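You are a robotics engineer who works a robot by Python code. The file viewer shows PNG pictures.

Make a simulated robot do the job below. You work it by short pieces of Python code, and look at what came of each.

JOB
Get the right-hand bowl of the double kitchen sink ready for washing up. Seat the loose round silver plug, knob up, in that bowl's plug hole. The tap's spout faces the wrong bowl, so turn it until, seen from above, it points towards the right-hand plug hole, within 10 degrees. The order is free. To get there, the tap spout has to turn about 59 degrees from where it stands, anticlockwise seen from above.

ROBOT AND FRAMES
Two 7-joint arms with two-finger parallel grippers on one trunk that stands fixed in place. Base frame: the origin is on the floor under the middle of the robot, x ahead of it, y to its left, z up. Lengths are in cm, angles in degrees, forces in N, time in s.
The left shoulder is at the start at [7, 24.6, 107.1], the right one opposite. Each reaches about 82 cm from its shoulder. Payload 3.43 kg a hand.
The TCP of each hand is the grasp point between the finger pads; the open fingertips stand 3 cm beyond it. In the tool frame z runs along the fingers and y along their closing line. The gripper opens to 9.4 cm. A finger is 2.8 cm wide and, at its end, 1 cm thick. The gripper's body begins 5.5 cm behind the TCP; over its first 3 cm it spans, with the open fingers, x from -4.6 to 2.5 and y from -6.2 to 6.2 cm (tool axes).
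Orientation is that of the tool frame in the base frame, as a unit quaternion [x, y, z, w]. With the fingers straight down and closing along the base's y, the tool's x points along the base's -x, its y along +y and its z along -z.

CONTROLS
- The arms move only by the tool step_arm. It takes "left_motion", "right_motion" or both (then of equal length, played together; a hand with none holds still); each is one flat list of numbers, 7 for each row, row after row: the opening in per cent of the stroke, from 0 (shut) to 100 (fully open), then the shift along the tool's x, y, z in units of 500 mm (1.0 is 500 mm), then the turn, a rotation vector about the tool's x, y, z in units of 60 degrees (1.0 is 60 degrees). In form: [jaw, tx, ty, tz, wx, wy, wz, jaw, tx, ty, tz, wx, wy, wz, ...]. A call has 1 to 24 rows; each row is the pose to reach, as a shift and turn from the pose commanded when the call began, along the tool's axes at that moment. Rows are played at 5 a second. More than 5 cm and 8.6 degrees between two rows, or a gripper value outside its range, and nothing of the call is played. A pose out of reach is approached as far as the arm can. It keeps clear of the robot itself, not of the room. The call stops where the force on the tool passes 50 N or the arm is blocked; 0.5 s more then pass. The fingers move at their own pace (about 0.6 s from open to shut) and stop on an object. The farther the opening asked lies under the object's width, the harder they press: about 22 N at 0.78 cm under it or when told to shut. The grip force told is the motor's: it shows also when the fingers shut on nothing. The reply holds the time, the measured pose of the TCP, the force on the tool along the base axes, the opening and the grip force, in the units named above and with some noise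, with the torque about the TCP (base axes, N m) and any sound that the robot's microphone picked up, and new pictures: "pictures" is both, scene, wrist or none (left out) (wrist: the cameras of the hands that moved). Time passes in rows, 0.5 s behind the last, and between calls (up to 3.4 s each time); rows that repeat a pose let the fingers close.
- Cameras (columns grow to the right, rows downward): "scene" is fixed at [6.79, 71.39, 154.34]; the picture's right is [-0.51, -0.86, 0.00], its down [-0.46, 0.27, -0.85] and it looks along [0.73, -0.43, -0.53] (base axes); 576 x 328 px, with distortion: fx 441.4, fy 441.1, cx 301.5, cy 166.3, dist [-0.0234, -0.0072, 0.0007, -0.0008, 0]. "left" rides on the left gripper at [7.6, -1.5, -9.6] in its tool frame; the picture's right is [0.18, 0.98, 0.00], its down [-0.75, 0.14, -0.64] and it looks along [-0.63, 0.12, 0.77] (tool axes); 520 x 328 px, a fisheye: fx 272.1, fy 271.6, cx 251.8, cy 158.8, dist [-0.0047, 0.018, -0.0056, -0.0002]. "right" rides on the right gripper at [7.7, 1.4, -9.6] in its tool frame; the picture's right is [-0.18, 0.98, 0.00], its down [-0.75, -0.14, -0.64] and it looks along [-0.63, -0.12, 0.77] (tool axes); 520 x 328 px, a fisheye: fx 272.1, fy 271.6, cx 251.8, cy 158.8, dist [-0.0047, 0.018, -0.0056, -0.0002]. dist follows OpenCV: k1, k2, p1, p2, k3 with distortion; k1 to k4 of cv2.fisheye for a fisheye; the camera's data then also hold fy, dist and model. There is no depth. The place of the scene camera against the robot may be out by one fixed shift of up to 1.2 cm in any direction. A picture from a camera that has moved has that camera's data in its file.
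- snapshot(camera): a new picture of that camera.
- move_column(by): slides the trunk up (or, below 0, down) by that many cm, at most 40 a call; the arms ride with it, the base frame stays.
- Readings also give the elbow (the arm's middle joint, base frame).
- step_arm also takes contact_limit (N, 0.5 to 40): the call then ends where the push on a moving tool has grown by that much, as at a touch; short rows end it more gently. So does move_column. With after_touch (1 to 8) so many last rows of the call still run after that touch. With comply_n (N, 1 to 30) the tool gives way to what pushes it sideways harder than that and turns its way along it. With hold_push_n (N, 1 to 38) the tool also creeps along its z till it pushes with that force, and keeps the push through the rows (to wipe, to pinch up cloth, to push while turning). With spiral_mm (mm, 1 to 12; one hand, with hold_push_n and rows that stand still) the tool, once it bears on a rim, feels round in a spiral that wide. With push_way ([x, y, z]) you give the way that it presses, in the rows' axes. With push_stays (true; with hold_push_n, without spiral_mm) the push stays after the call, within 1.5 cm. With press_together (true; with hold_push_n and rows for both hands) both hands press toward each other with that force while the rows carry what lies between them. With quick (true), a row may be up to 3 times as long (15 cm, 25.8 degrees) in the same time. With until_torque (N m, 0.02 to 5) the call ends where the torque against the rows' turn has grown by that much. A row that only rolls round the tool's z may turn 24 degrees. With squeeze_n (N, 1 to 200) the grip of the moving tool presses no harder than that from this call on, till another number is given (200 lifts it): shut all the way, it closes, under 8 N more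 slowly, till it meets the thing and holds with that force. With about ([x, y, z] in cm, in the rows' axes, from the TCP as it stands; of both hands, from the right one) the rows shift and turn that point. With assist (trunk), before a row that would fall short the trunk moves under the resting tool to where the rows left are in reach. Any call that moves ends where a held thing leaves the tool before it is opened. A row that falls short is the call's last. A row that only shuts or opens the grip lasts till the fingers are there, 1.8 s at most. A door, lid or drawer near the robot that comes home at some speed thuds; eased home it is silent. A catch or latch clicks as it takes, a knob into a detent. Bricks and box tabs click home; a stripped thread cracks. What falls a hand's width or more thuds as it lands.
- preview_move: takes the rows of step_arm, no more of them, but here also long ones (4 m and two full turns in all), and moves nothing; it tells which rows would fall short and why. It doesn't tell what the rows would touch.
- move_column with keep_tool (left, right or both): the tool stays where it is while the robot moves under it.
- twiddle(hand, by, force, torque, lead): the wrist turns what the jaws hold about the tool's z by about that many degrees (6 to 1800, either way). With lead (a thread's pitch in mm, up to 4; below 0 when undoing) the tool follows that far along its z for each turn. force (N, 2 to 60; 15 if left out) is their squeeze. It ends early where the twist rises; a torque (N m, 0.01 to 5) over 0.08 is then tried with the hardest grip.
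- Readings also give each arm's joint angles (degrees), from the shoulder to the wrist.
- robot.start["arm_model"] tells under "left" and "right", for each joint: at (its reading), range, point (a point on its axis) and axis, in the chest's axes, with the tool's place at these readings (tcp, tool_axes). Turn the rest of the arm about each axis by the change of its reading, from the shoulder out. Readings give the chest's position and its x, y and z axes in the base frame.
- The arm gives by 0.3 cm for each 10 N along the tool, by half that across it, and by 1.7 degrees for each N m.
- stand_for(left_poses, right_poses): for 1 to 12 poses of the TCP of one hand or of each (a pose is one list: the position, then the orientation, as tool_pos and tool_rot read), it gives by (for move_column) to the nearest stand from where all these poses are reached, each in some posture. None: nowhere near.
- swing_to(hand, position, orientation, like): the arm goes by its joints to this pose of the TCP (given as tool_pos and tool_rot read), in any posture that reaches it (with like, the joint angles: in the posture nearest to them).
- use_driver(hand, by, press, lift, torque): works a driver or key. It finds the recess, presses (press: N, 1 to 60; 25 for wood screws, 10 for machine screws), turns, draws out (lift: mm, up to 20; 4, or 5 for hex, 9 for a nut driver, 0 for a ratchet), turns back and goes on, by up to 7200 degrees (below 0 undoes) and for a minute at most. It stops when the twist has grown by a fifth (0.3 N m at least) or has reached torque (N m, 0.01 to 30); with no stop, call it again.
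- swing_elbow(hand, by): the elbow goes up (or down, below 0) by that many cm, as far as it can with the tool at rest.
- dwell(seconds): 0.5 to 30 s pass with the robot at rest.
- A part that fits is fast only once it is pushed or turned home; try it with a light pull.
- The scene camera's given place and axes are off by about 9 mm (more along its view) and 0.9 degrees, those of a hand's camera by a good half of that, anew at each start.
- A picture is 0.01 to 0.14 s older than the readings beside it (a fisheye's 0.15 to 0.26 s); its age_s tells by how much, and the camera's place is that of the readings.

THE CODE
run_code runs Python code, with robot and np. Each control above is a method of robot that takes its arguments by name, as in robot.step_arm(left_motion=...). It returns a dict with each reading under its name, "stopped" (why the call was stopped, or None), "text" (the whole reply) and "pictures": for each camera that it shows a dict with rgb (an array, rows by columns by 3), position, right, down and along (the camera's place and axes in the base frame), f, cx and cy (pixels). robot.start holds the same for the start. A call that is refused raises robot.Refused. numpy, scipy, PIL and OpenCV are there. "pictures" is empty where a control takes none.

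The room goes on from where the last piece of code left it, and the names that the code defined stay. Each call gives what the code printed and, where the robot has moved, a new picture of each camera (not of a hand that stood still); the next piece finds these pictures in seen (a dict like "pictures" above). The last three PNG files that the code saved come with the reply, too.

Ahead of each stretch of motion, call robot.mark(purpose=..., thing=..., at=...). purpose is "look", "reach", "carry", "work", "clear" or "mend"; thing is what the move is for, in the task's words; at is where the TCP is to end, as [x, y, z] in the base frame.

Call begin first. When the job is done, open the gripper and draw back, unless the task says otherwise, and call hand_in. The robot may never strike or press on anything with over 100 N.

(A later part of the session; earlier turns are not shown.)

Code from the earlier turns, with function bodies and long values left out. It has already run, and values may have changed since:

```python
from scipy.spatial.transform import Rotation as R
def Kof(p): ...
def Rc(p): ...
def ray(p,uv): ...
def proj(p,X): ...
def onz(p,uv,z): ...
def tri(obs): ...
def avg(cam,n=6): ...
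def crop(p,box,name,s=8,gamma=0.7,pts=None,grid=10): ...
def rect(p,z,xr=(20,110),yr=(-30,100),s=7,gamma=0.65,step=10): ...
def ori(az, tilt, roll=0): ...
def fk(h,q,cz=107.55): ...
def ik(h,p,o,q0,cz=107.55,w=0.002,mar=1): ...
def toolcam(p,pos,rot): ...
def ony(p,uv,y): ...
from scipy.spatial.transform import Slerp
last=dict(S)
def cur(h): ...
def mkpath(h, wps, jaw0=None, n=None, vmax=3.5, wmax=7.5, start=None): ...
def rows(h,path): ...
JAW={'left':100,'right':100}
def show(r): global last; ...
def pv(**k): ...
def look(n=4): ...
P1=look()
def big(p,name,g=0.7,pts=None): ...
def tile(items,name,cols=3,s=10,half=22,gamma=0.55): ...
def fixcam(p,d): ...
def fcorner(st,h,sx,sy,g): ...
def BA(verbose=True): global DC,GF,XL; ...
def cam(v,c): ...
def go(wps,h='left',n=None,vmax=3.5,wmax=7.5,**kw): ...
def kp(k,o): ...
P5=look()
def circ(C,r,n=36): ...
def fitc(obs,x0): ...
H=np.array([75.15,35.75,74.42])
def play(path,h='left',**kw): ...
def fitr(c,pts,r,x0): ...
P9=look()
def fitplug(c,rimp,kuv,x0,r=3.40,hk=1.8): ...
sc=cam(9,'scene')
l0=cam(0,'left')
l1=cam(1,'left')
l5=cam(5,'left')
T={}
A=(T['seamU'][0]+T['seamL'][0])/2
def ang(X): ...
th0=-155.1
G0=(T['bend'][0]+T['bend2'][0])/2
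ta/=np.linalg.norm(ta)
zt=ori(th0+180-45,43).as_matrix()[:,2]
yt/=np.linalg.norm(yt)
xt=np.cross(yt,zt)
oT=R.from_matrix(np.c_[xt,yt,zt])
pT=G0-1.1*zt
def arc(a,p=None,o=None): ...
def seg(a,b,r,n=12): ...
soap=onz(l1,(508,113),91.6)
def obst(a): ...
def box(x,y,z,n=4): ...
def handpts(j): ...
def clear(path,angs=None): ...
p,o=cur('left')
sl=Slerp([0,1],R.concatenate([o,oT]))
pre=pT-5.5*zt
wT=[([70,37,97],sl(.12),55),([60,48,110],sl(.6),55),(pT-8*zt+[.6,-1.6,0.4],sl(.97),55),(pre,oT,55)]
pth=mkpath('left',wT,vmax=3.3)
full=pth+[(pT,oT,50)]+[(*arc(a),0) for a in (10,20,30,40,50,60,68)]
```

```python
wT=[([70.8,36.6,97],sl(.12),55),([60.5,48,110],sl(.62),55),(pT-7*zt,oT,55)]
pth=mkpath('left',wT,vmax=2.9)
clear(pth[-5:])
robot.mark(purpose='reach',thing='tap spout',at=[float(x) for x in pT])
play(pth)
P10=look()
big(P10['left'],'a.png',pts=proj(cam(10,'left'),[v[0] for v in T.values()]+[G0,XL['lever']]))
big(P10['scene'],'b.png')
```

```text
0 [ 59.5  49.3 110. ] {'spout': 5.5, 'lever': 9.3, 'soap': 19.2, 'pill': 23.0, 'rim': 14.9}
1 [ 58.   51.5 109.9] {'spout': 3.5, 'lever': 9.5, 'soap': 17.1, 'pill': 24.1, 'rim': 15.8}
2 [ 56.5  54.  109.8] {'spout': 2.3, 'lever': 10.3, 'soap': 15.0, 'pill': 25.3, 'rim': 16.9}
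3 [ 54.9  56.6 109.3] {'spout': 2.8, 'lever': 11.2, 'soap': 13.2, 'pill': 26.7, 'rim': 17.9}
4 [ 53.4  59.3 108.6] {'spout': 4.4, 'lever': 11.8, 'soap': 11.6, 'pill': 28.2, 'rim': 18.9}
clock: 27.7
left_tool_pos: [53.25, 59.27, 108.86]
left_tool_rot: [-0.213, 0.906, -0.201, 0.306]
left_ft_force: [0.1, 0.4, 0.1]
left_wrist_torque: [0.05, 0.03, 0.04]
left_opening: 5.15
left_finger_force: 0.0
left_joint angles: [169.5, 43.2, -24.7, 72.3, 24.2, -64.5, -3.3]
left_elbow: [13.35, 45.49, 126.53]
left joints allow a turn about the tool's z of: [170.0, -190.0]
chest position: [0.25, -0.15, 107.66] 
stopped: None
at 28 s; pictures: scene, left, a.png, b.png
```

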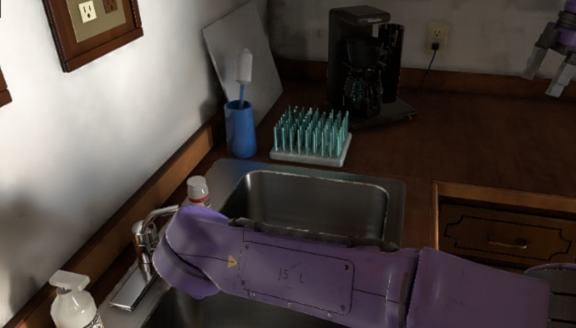

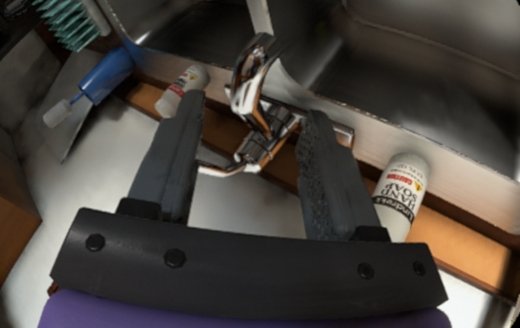

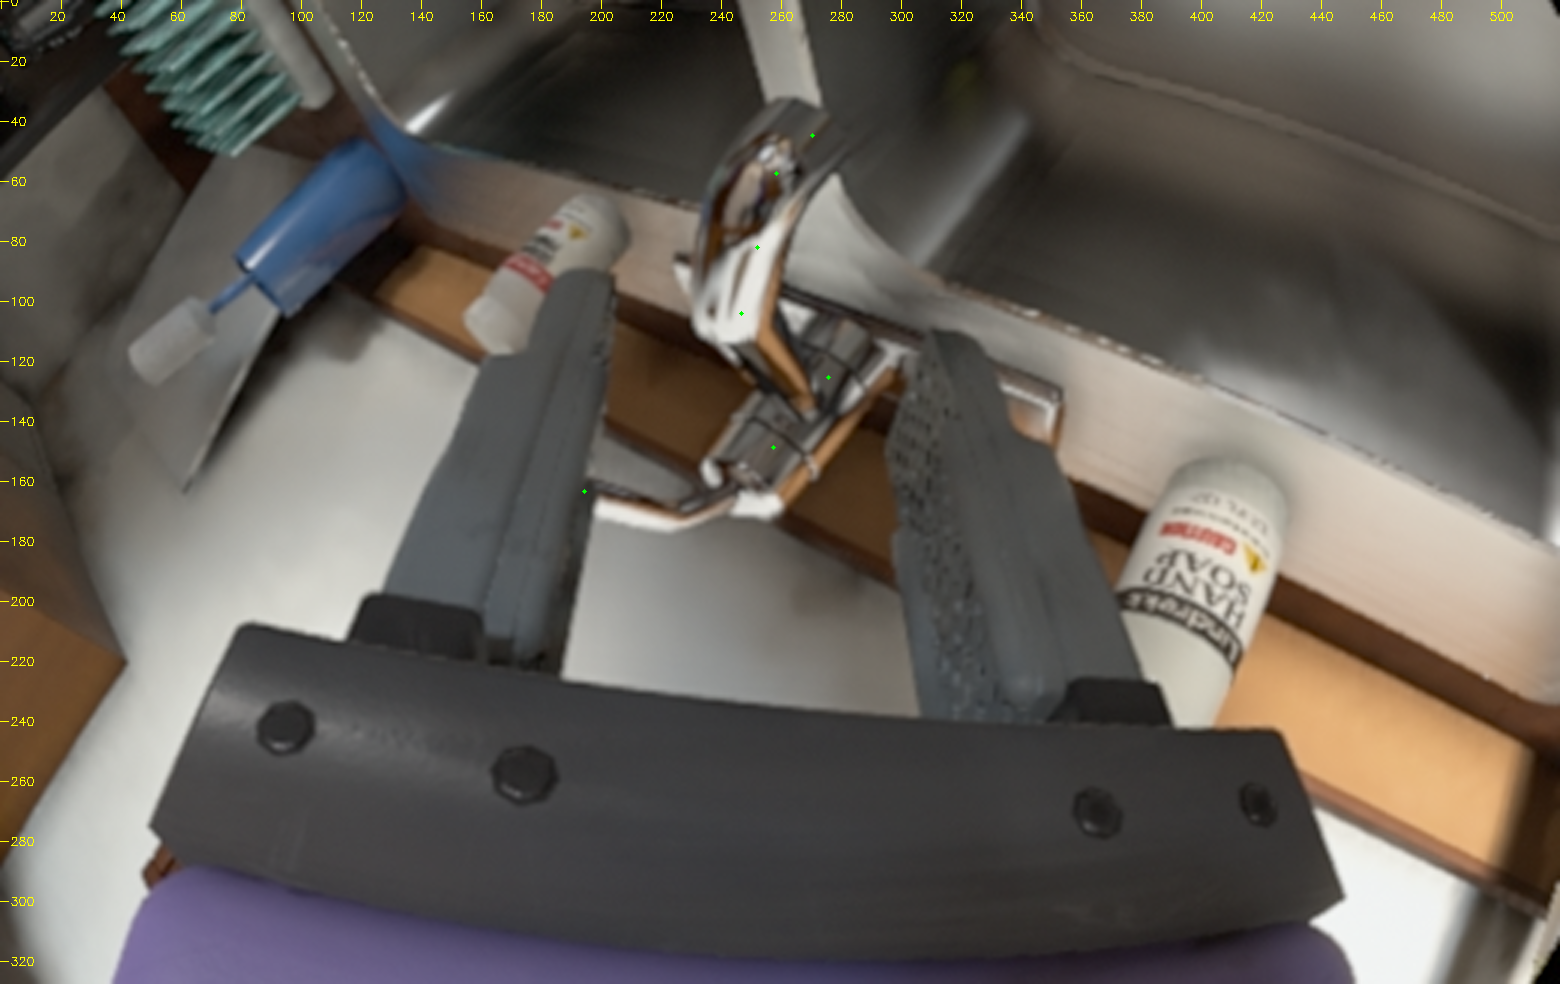

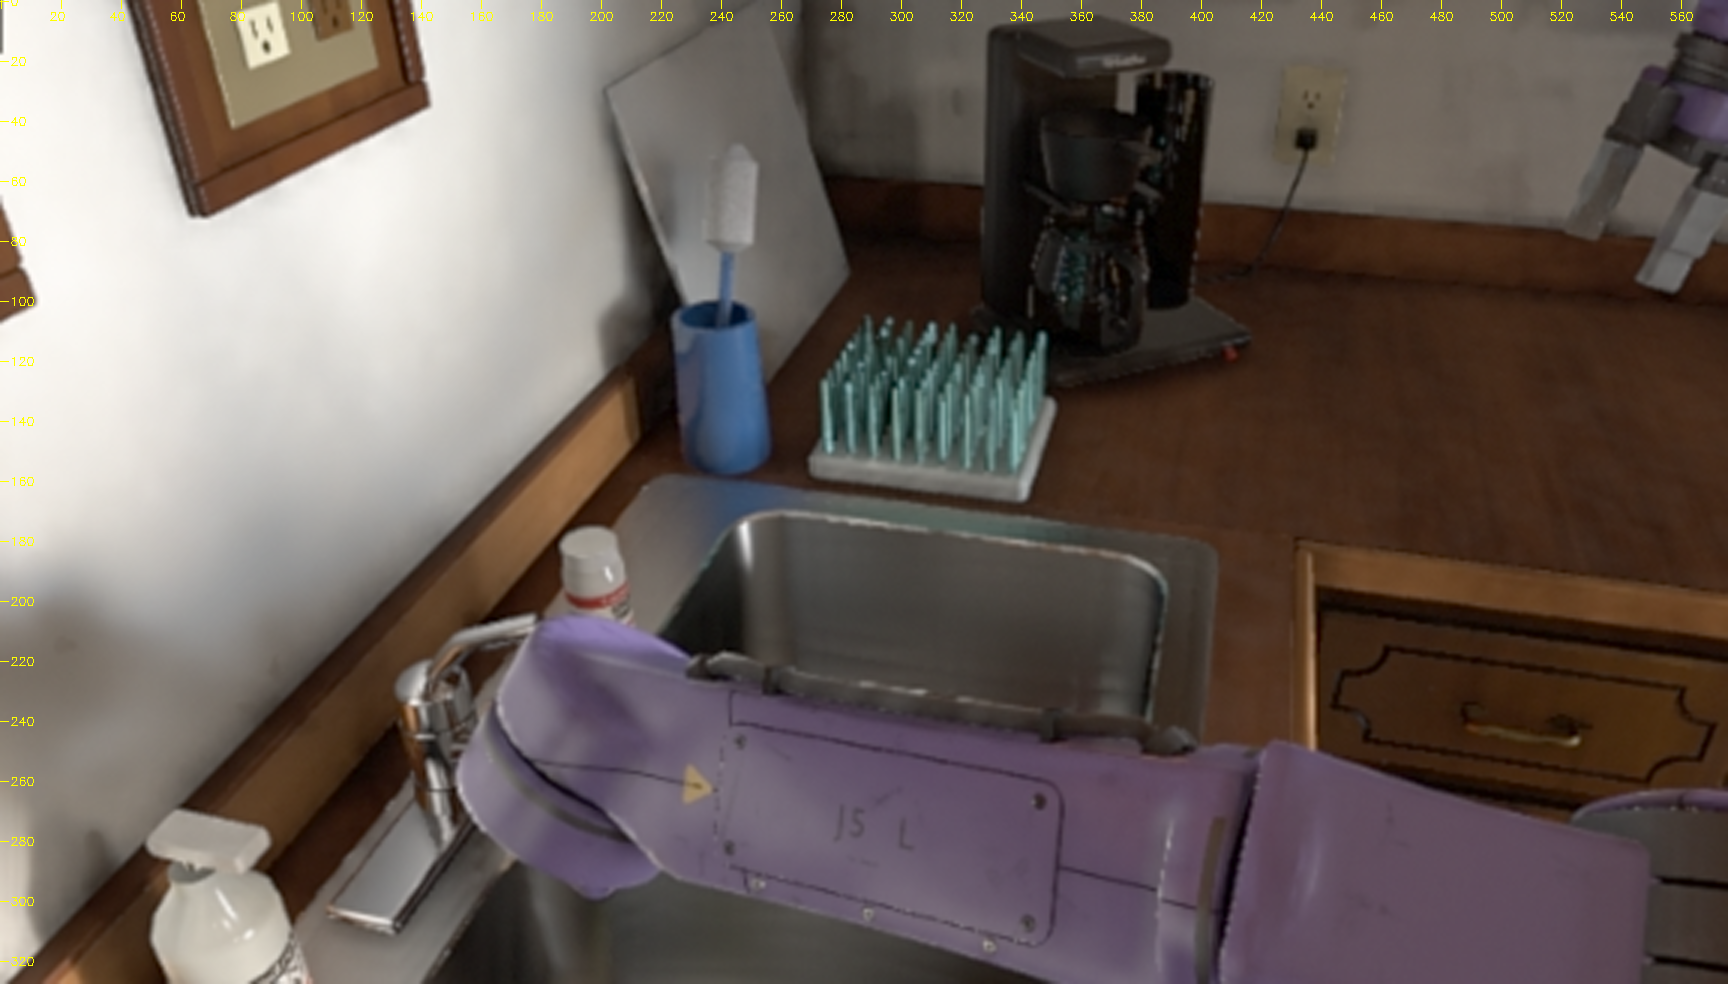

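```python
pT=pT-0.1*yt
robot.mark(purpose='reach',thing='tap spout',at=[float(x) for x in pT])
play([(pT-d*zt,oT,j) for d,j in [(5,55),(3,54),(1.3,50),(.3,45),(0,40)]])
if last['stopped'] is None and np.linalg.norm(last['left_ft_force'])<4:
    r=robot.step_arm(left_motion=[0,0,0,0,0,0,0],squeeze_n=16); JAW['left']=0; show(r)
P11=look()
big(P11['left'],'a.png',pts=proj(cam(11,'left'),[v[0] for v in T.values()]+[G0,XL['lever']]))
```

```text
clock: 29.1
left_tool_pos: [57.87, 57.41, 103.31]
left_tool_rot: [-0.213, 0.906, -0.204, 0.306]
left_ft_force: [-0.7, -0.8, 0.4]
left_wrist_torque: [-0.04, 0.04, 0.0]
left_opening: 3.73
left_finger_force: 0.1
left_joint angles: [157.0, 45.2, -16.3, 69.5, 24.3, -57.1, -6.8]
left_elbow: [17.36, 45.91, 124.59]
left joints allow a turn about the tool's z of: [200.0, -190.0]
chest position: [0.23, -0.1, 107.66] 
stopped: None
clock: 30.4
left_tool_pos: [57.92, 57.44, 103.47]
left_tool_rot: [-0.214, 0.905, -0.202, 0.308]
left_ft_force: [0.0, -0.1, 3.4]
left_mean force: [0.48, -0.06, 1.32]
left_wrist_torque: [0.03, -0.09, -0.13]
left_opening: 2.61
left_finger_force: 13.1
left_joint angles: [157.2, 45.1, -16.4, 69.8, 24.2, -56.7, -6.9]
left_elbow: [17.51, 45.66, 124.58]
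right_tool_pos: [59.88, -23.25, 118.9]
right_tool_rot: [-0.532, 0.837, 0.07, 0.111]
right_ft_force: [0.2, 0.4, 0.5]
right_mean force: [0.05, 0.0, 0.31]
right_wrist_torque: [0.0, -0.04, -0.01]
right_opening: 9.41
right_finger_force: 0.1
right_joint angles: [141.4, 21.3, 38.9, 51.3, 10.2, -113.5, -12.5]
right_elbow: [26.1, -33.4, 127.17]
left joints allow a turn about the tool's z of: [200.0, -190.0]
trunk travel left (down, up): [-65.2, 18.8]
chest position: [0.22, -0.12, 107.66]
chest axes: [[1.0, 0.0, 0.0], [0.0, 1.0, 0.0002], [0.0, -0.0002, 1.0]]
at 30 s; pictures: scene, left, a.png
```

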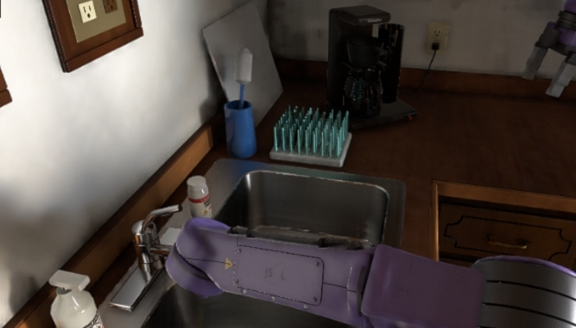

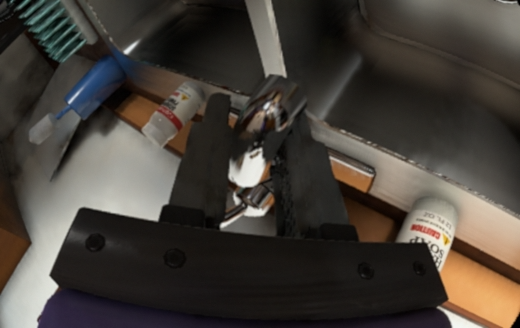

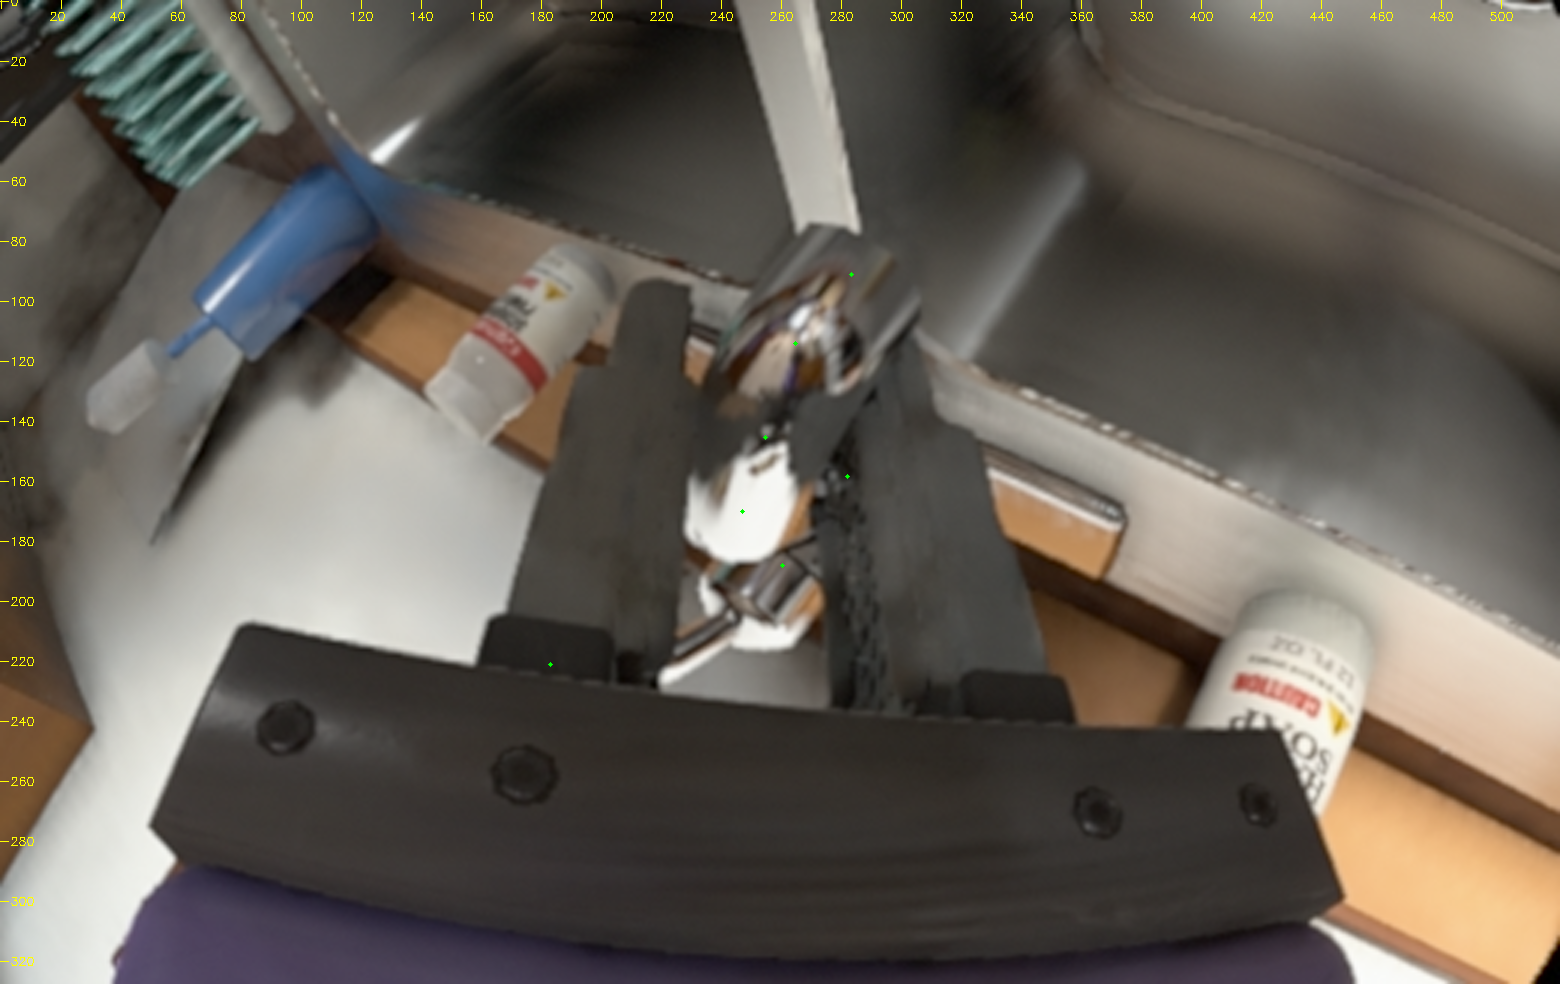

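```python
p0,o0=cur('left')
angs=np.linspace(0,63,19)[1:]
pth=[(*arc(a,p0,o0),0) for a in angs]
clear([(p,o,28) for p,o,_ in pth[2::3]],angs[2::3])
robot.mark(purpose='work',thing='tap spout',at=[float(x) for x in pth[-1][0]])
play(pth,contact_limit=20)
p,o=cur('left');print('turned',ang(p)[0]-ang(p0)[0],ang(p)[1],ang(p0)[1])
P12=look()
def spoutpts(a): return [arc(a,T[k][0])[0] for k in ['bend','bend2','tip']]
big(P12['left'],'a.png',pts=proj(cam(12,'left'),spoutpts(63)+[T['seamU'][0],T['seamL'][0],XL['lever']]))
big(P12['scene'],'b.png',pts=proj(cam(12,'scene'),spoutpts(63)+[XL['lever']]))
```

```text
0 [ 59.6  54.4 103.5] {'spout': 0.2, 'lever': 8.8, 'soap': 13.9, 'pill': 20.5, 'rim': 10.4}
1 [ 61.8  51.7 103.5] {'spout': 0.2, 'lever': 8.9, 'soap': 17.0, 'pill': 18.1, 'rim': 8.7}
2 [ 64.4  49.5 103.5] {'spout': 0.2, 'lever': 9.2, 'soap': 20.0, 'pill': 15.6, 'rim': 7.9}
3 [ 67.5  47.8 103.5] {'spout': 0.2, 'lever': 9.2, 'soap': 22.7, 'pill': 13.0, 'rim': 8.5}
4 [ 70.7  46.7 103.5] {'spout': 0.2, 'lever': 9.7, 'soap': 25.2, 'pill': 10.2, 'rim': 10.1}
5 [ 74.2  46.2 103.5] {'spout': 0.2, 'lever': 10.4, 'soap': 27.5, 'pill': 7.5, 'rim': 11.6}
clock: 39.2
left_tool_pos: [74.13, 45.99, 103.57]
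left_tool_rot: [-0.654, 0.663, -0.011, 0.364]
left_ft_force: [-0.4, -3.4, 2.8]
left_wrist_torque: [-0.03, 0.09, 0.05]
left_opening: 2.59
left_finger_force: 12.4
left_joint angles: [117.4, -4.3, -43.3, 45.0, 35.9, -50.4, 85.1]
left_elbow: [33.75, 24.53, 118.8]
left joints allow a turn about the tool's z of: [290.0, -90.0]
chest position: [0.02, -0.1, 107.68] 
stopped: None
turned 62.95705314134834 19.093754672192244 18.911343051330828
at 39 s; pictures: scene, left, a.png, b.png
```

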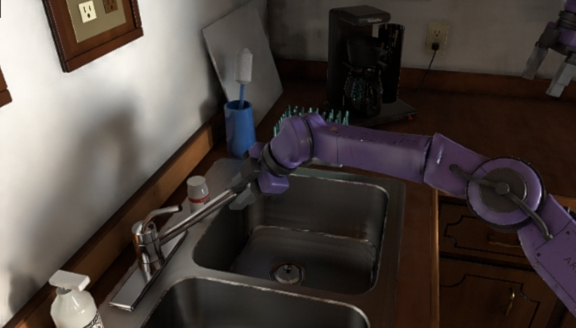

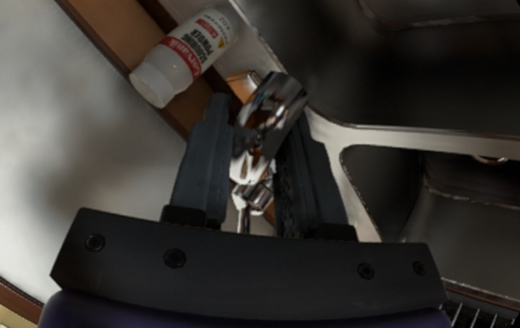

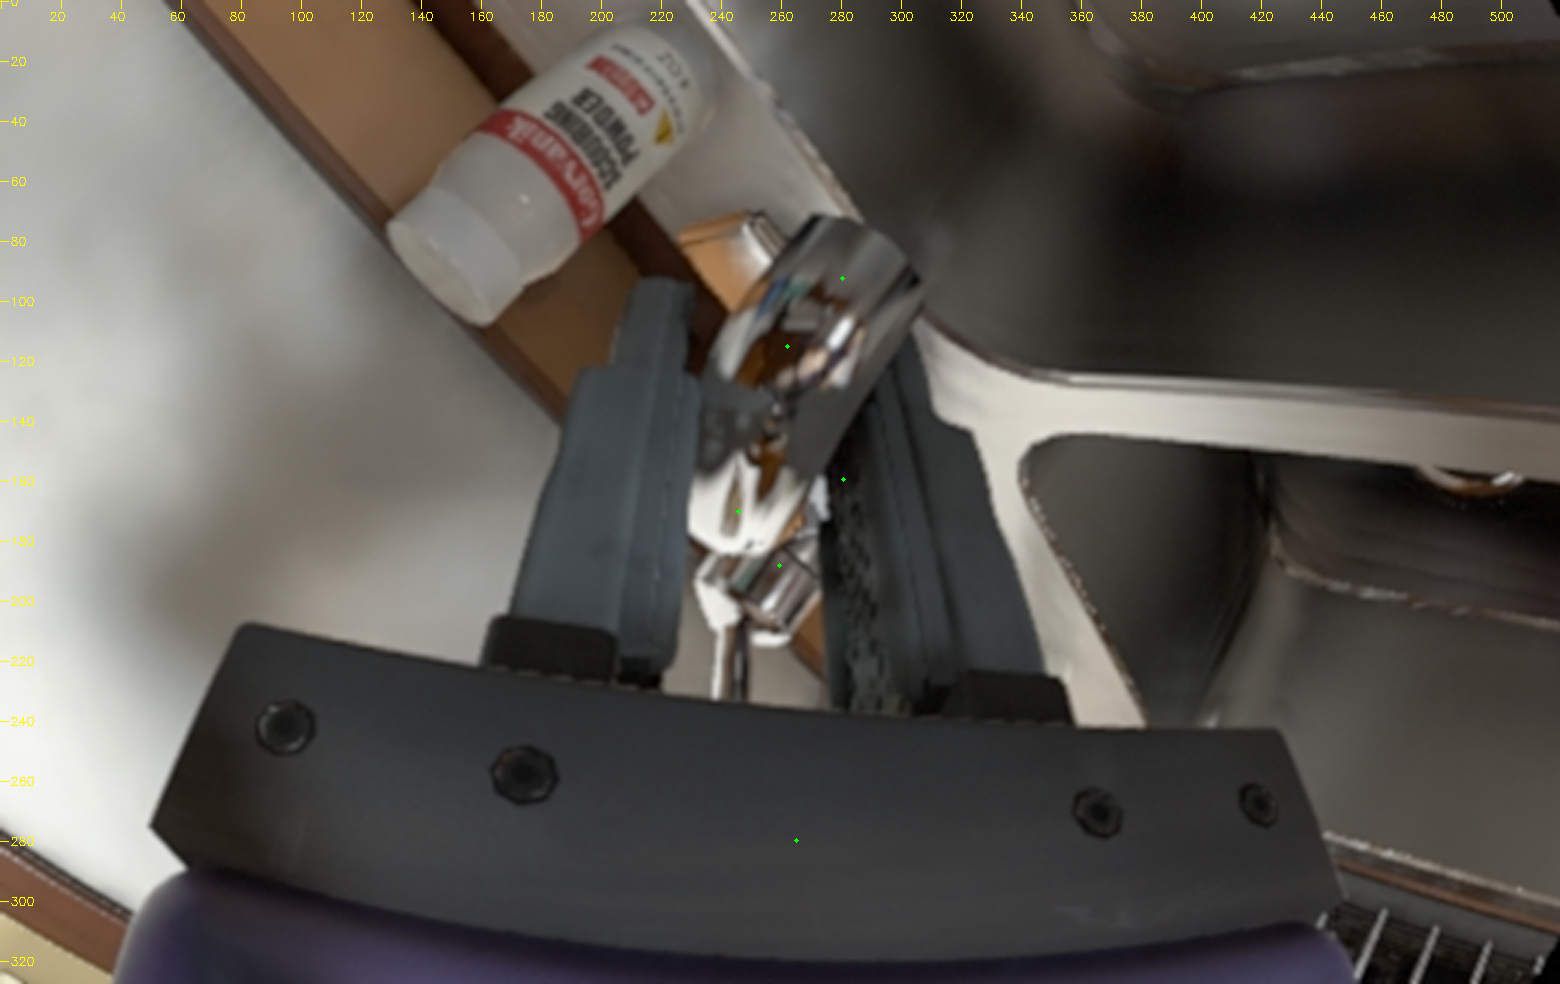

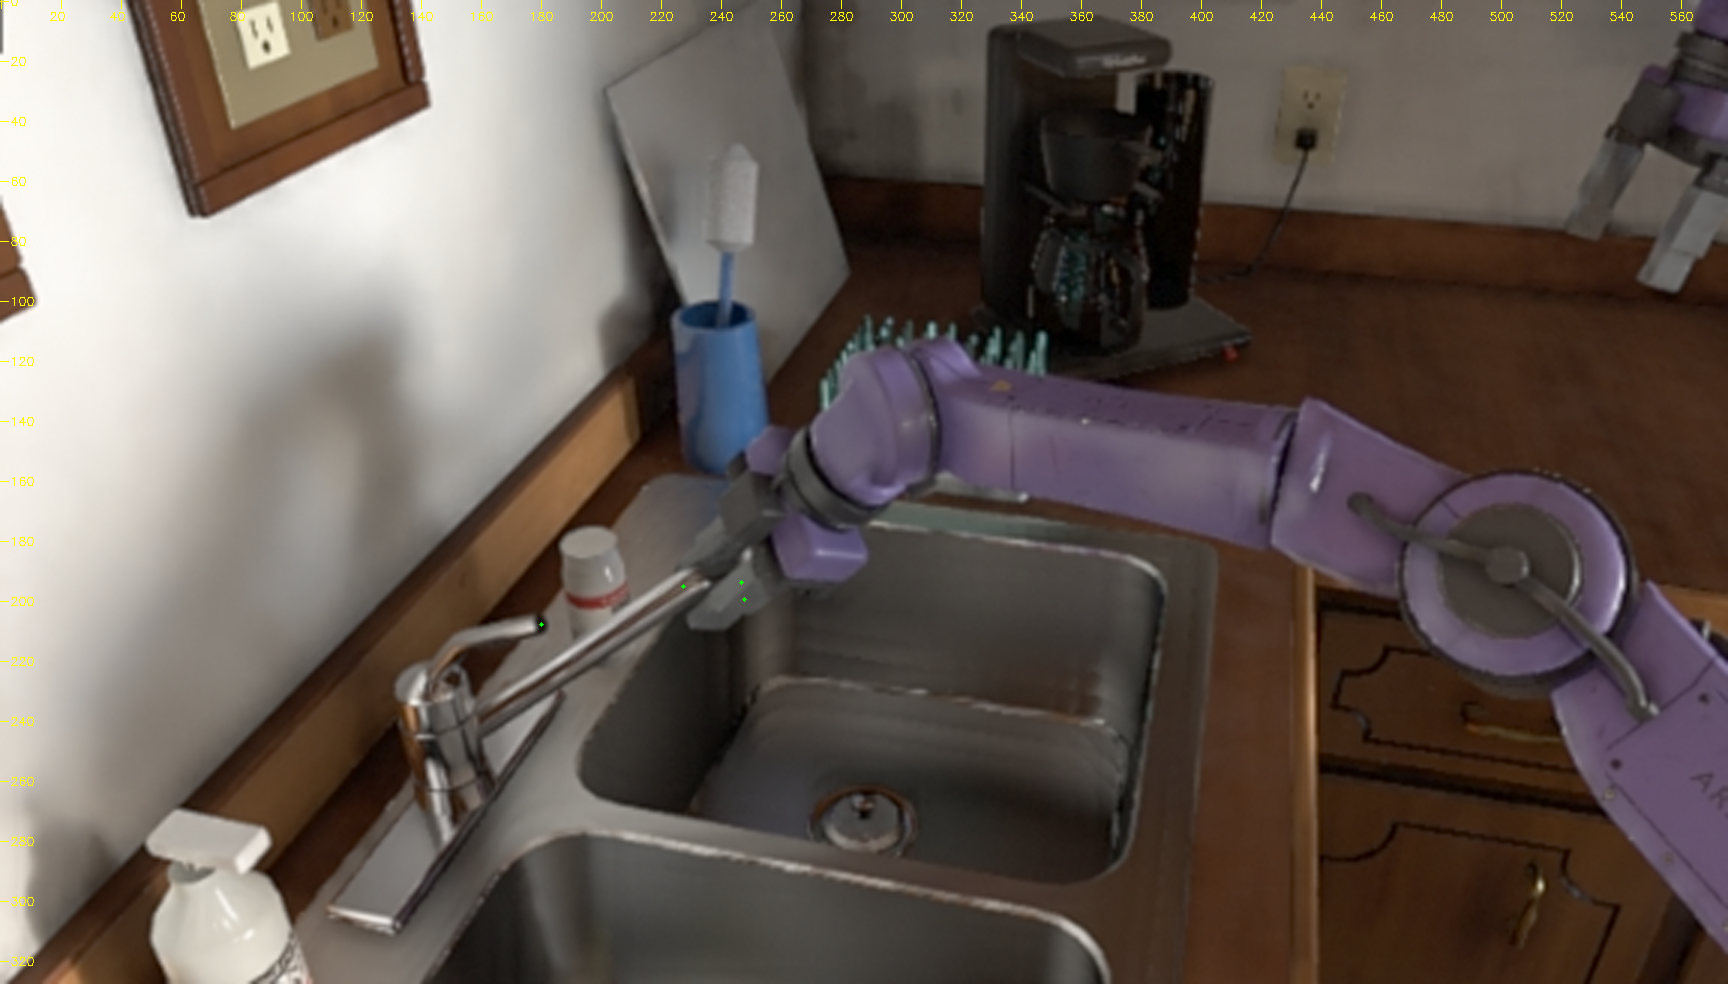

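```python
p,o=cur('left');z=o.as_matrix()[:,2]
pth=[(p-d*z,o,j) for d,j in [(0,45),(.1,60),(.5,65),(2,65),(4.5,70),(7.5,80),(10.5,90),(13.5,100),(16,100)]]
pv(left_motion=rows('left',pth))
robot.mark(purpose='clear',thing='tap spout',at=[float(x) for x in pth[-1][0]])
play(pth)
P13=look(6)
big(P13['left'],'a.png',pts=proj(cam(13,'left'),spoutpts(63)+[T['seamU'][0],T['seamL'][0],XL['lever']]))
crop(P13['scene'],(120,170,320,300),'b.png',8,pts=proj(cam(13,'scene'),spoutpts(63)+[XL['lever'],H+[0,0,2.4]]))
```

```text
every row is in reach
clock: 42.0
left_tool_pos: [66.23, 38.93, 114.98]
left_tool_rot: [-0.656, 0.66, -0.012, 0.367]
left_ft_force: [0.0, -0.2, 0.4]
left_wrist_torque: [0.01, 0.01, 0.02]
left_opening: 9.37
left_finger_force: 0.0
left_joint angles: [144.5, -16.9, -33.5, 70.8, 26.9, -53.2, 88.1]
left_elbow: [25.55, 17.74, 128.63]
left joints allow a turn about the tool's z of: [310.0, 0.0]
chest position: [0.03, -0.02, 107.55] 
stopped: None
at 42 s; pictures: scene, left, a.png, b.png
```

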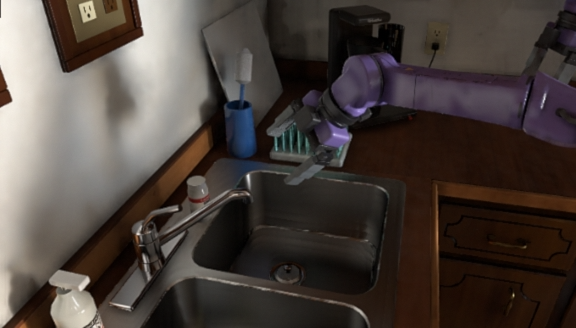

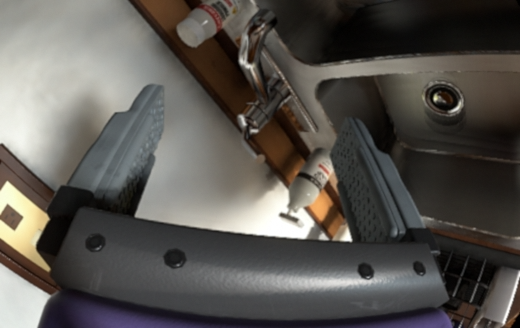

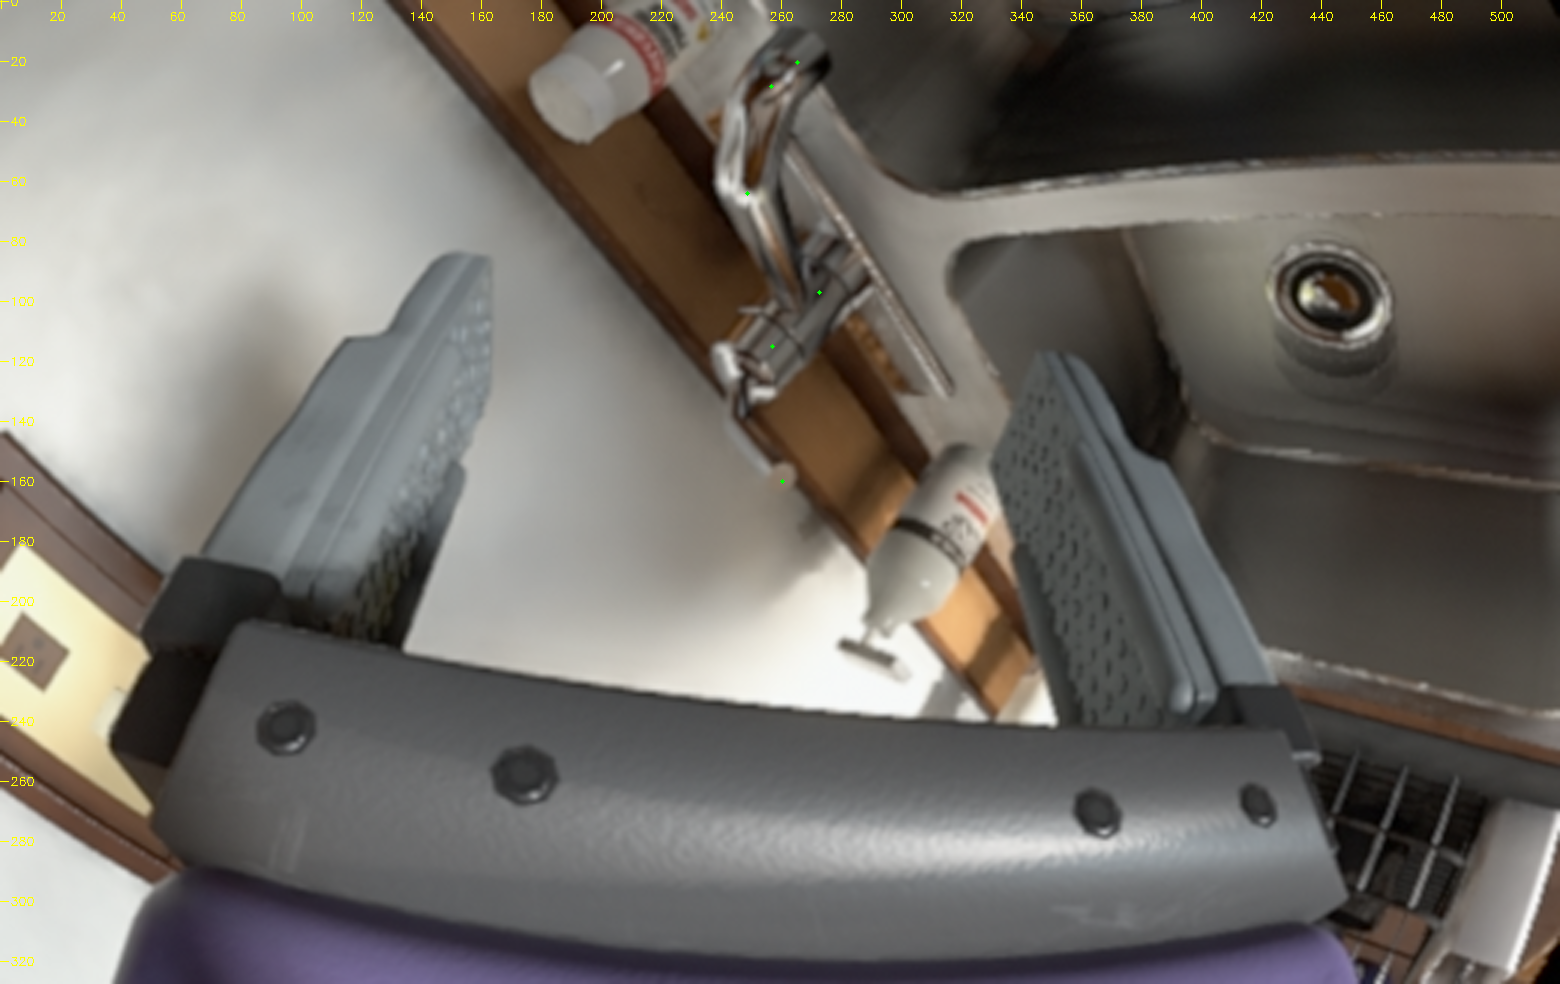

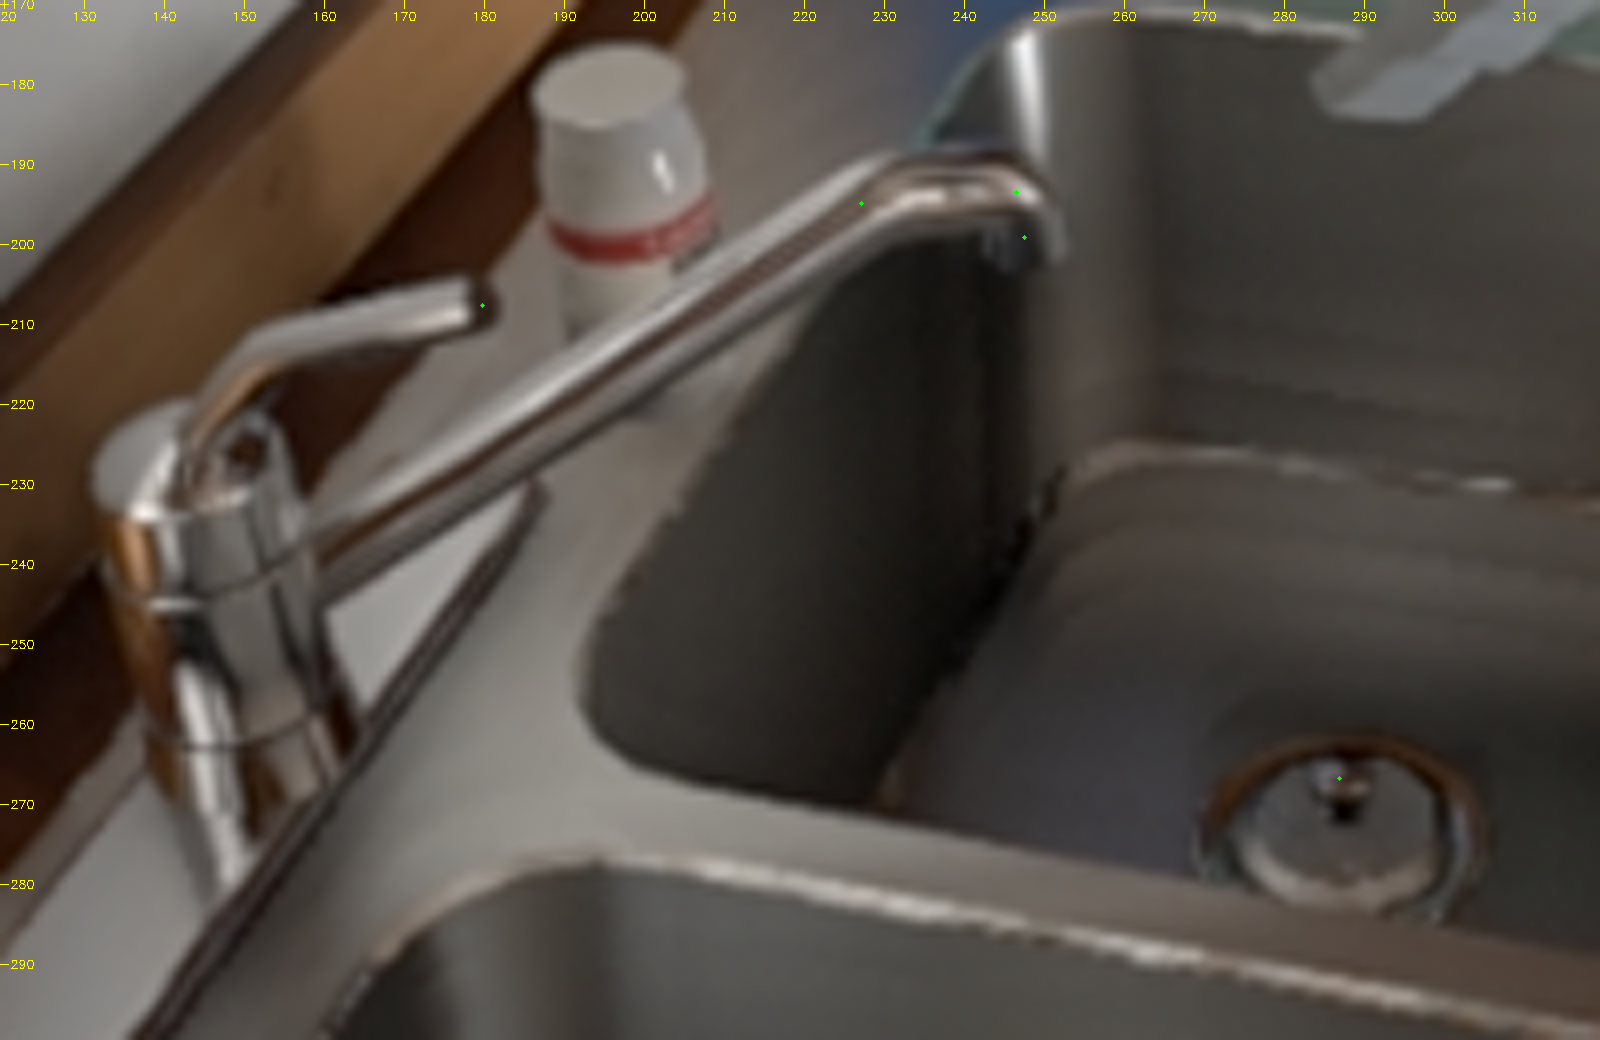

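```python
tip=tri([(cam(13,'scene'),(247.5,200)),(cam(13,'left'),(268,17))]);print(tip,ang(tip[0]),ang(H),'off by',ang(tip[0])[0]-ang(H)[0])
```

```text
(array([ 74.61,  44.51, 100.3 ]), [0.12, 0.12]) (np.float64(-91.72386204257973), np.float64(20.550257885566115)) (np.float64(-90.15988220816307), np.float64(29.302054651655347)) off by -1.5639798344166564
at 42 s; pictures: none, as the robot has not moved
```

Request:
hand_in()

```text
Handed in.
```

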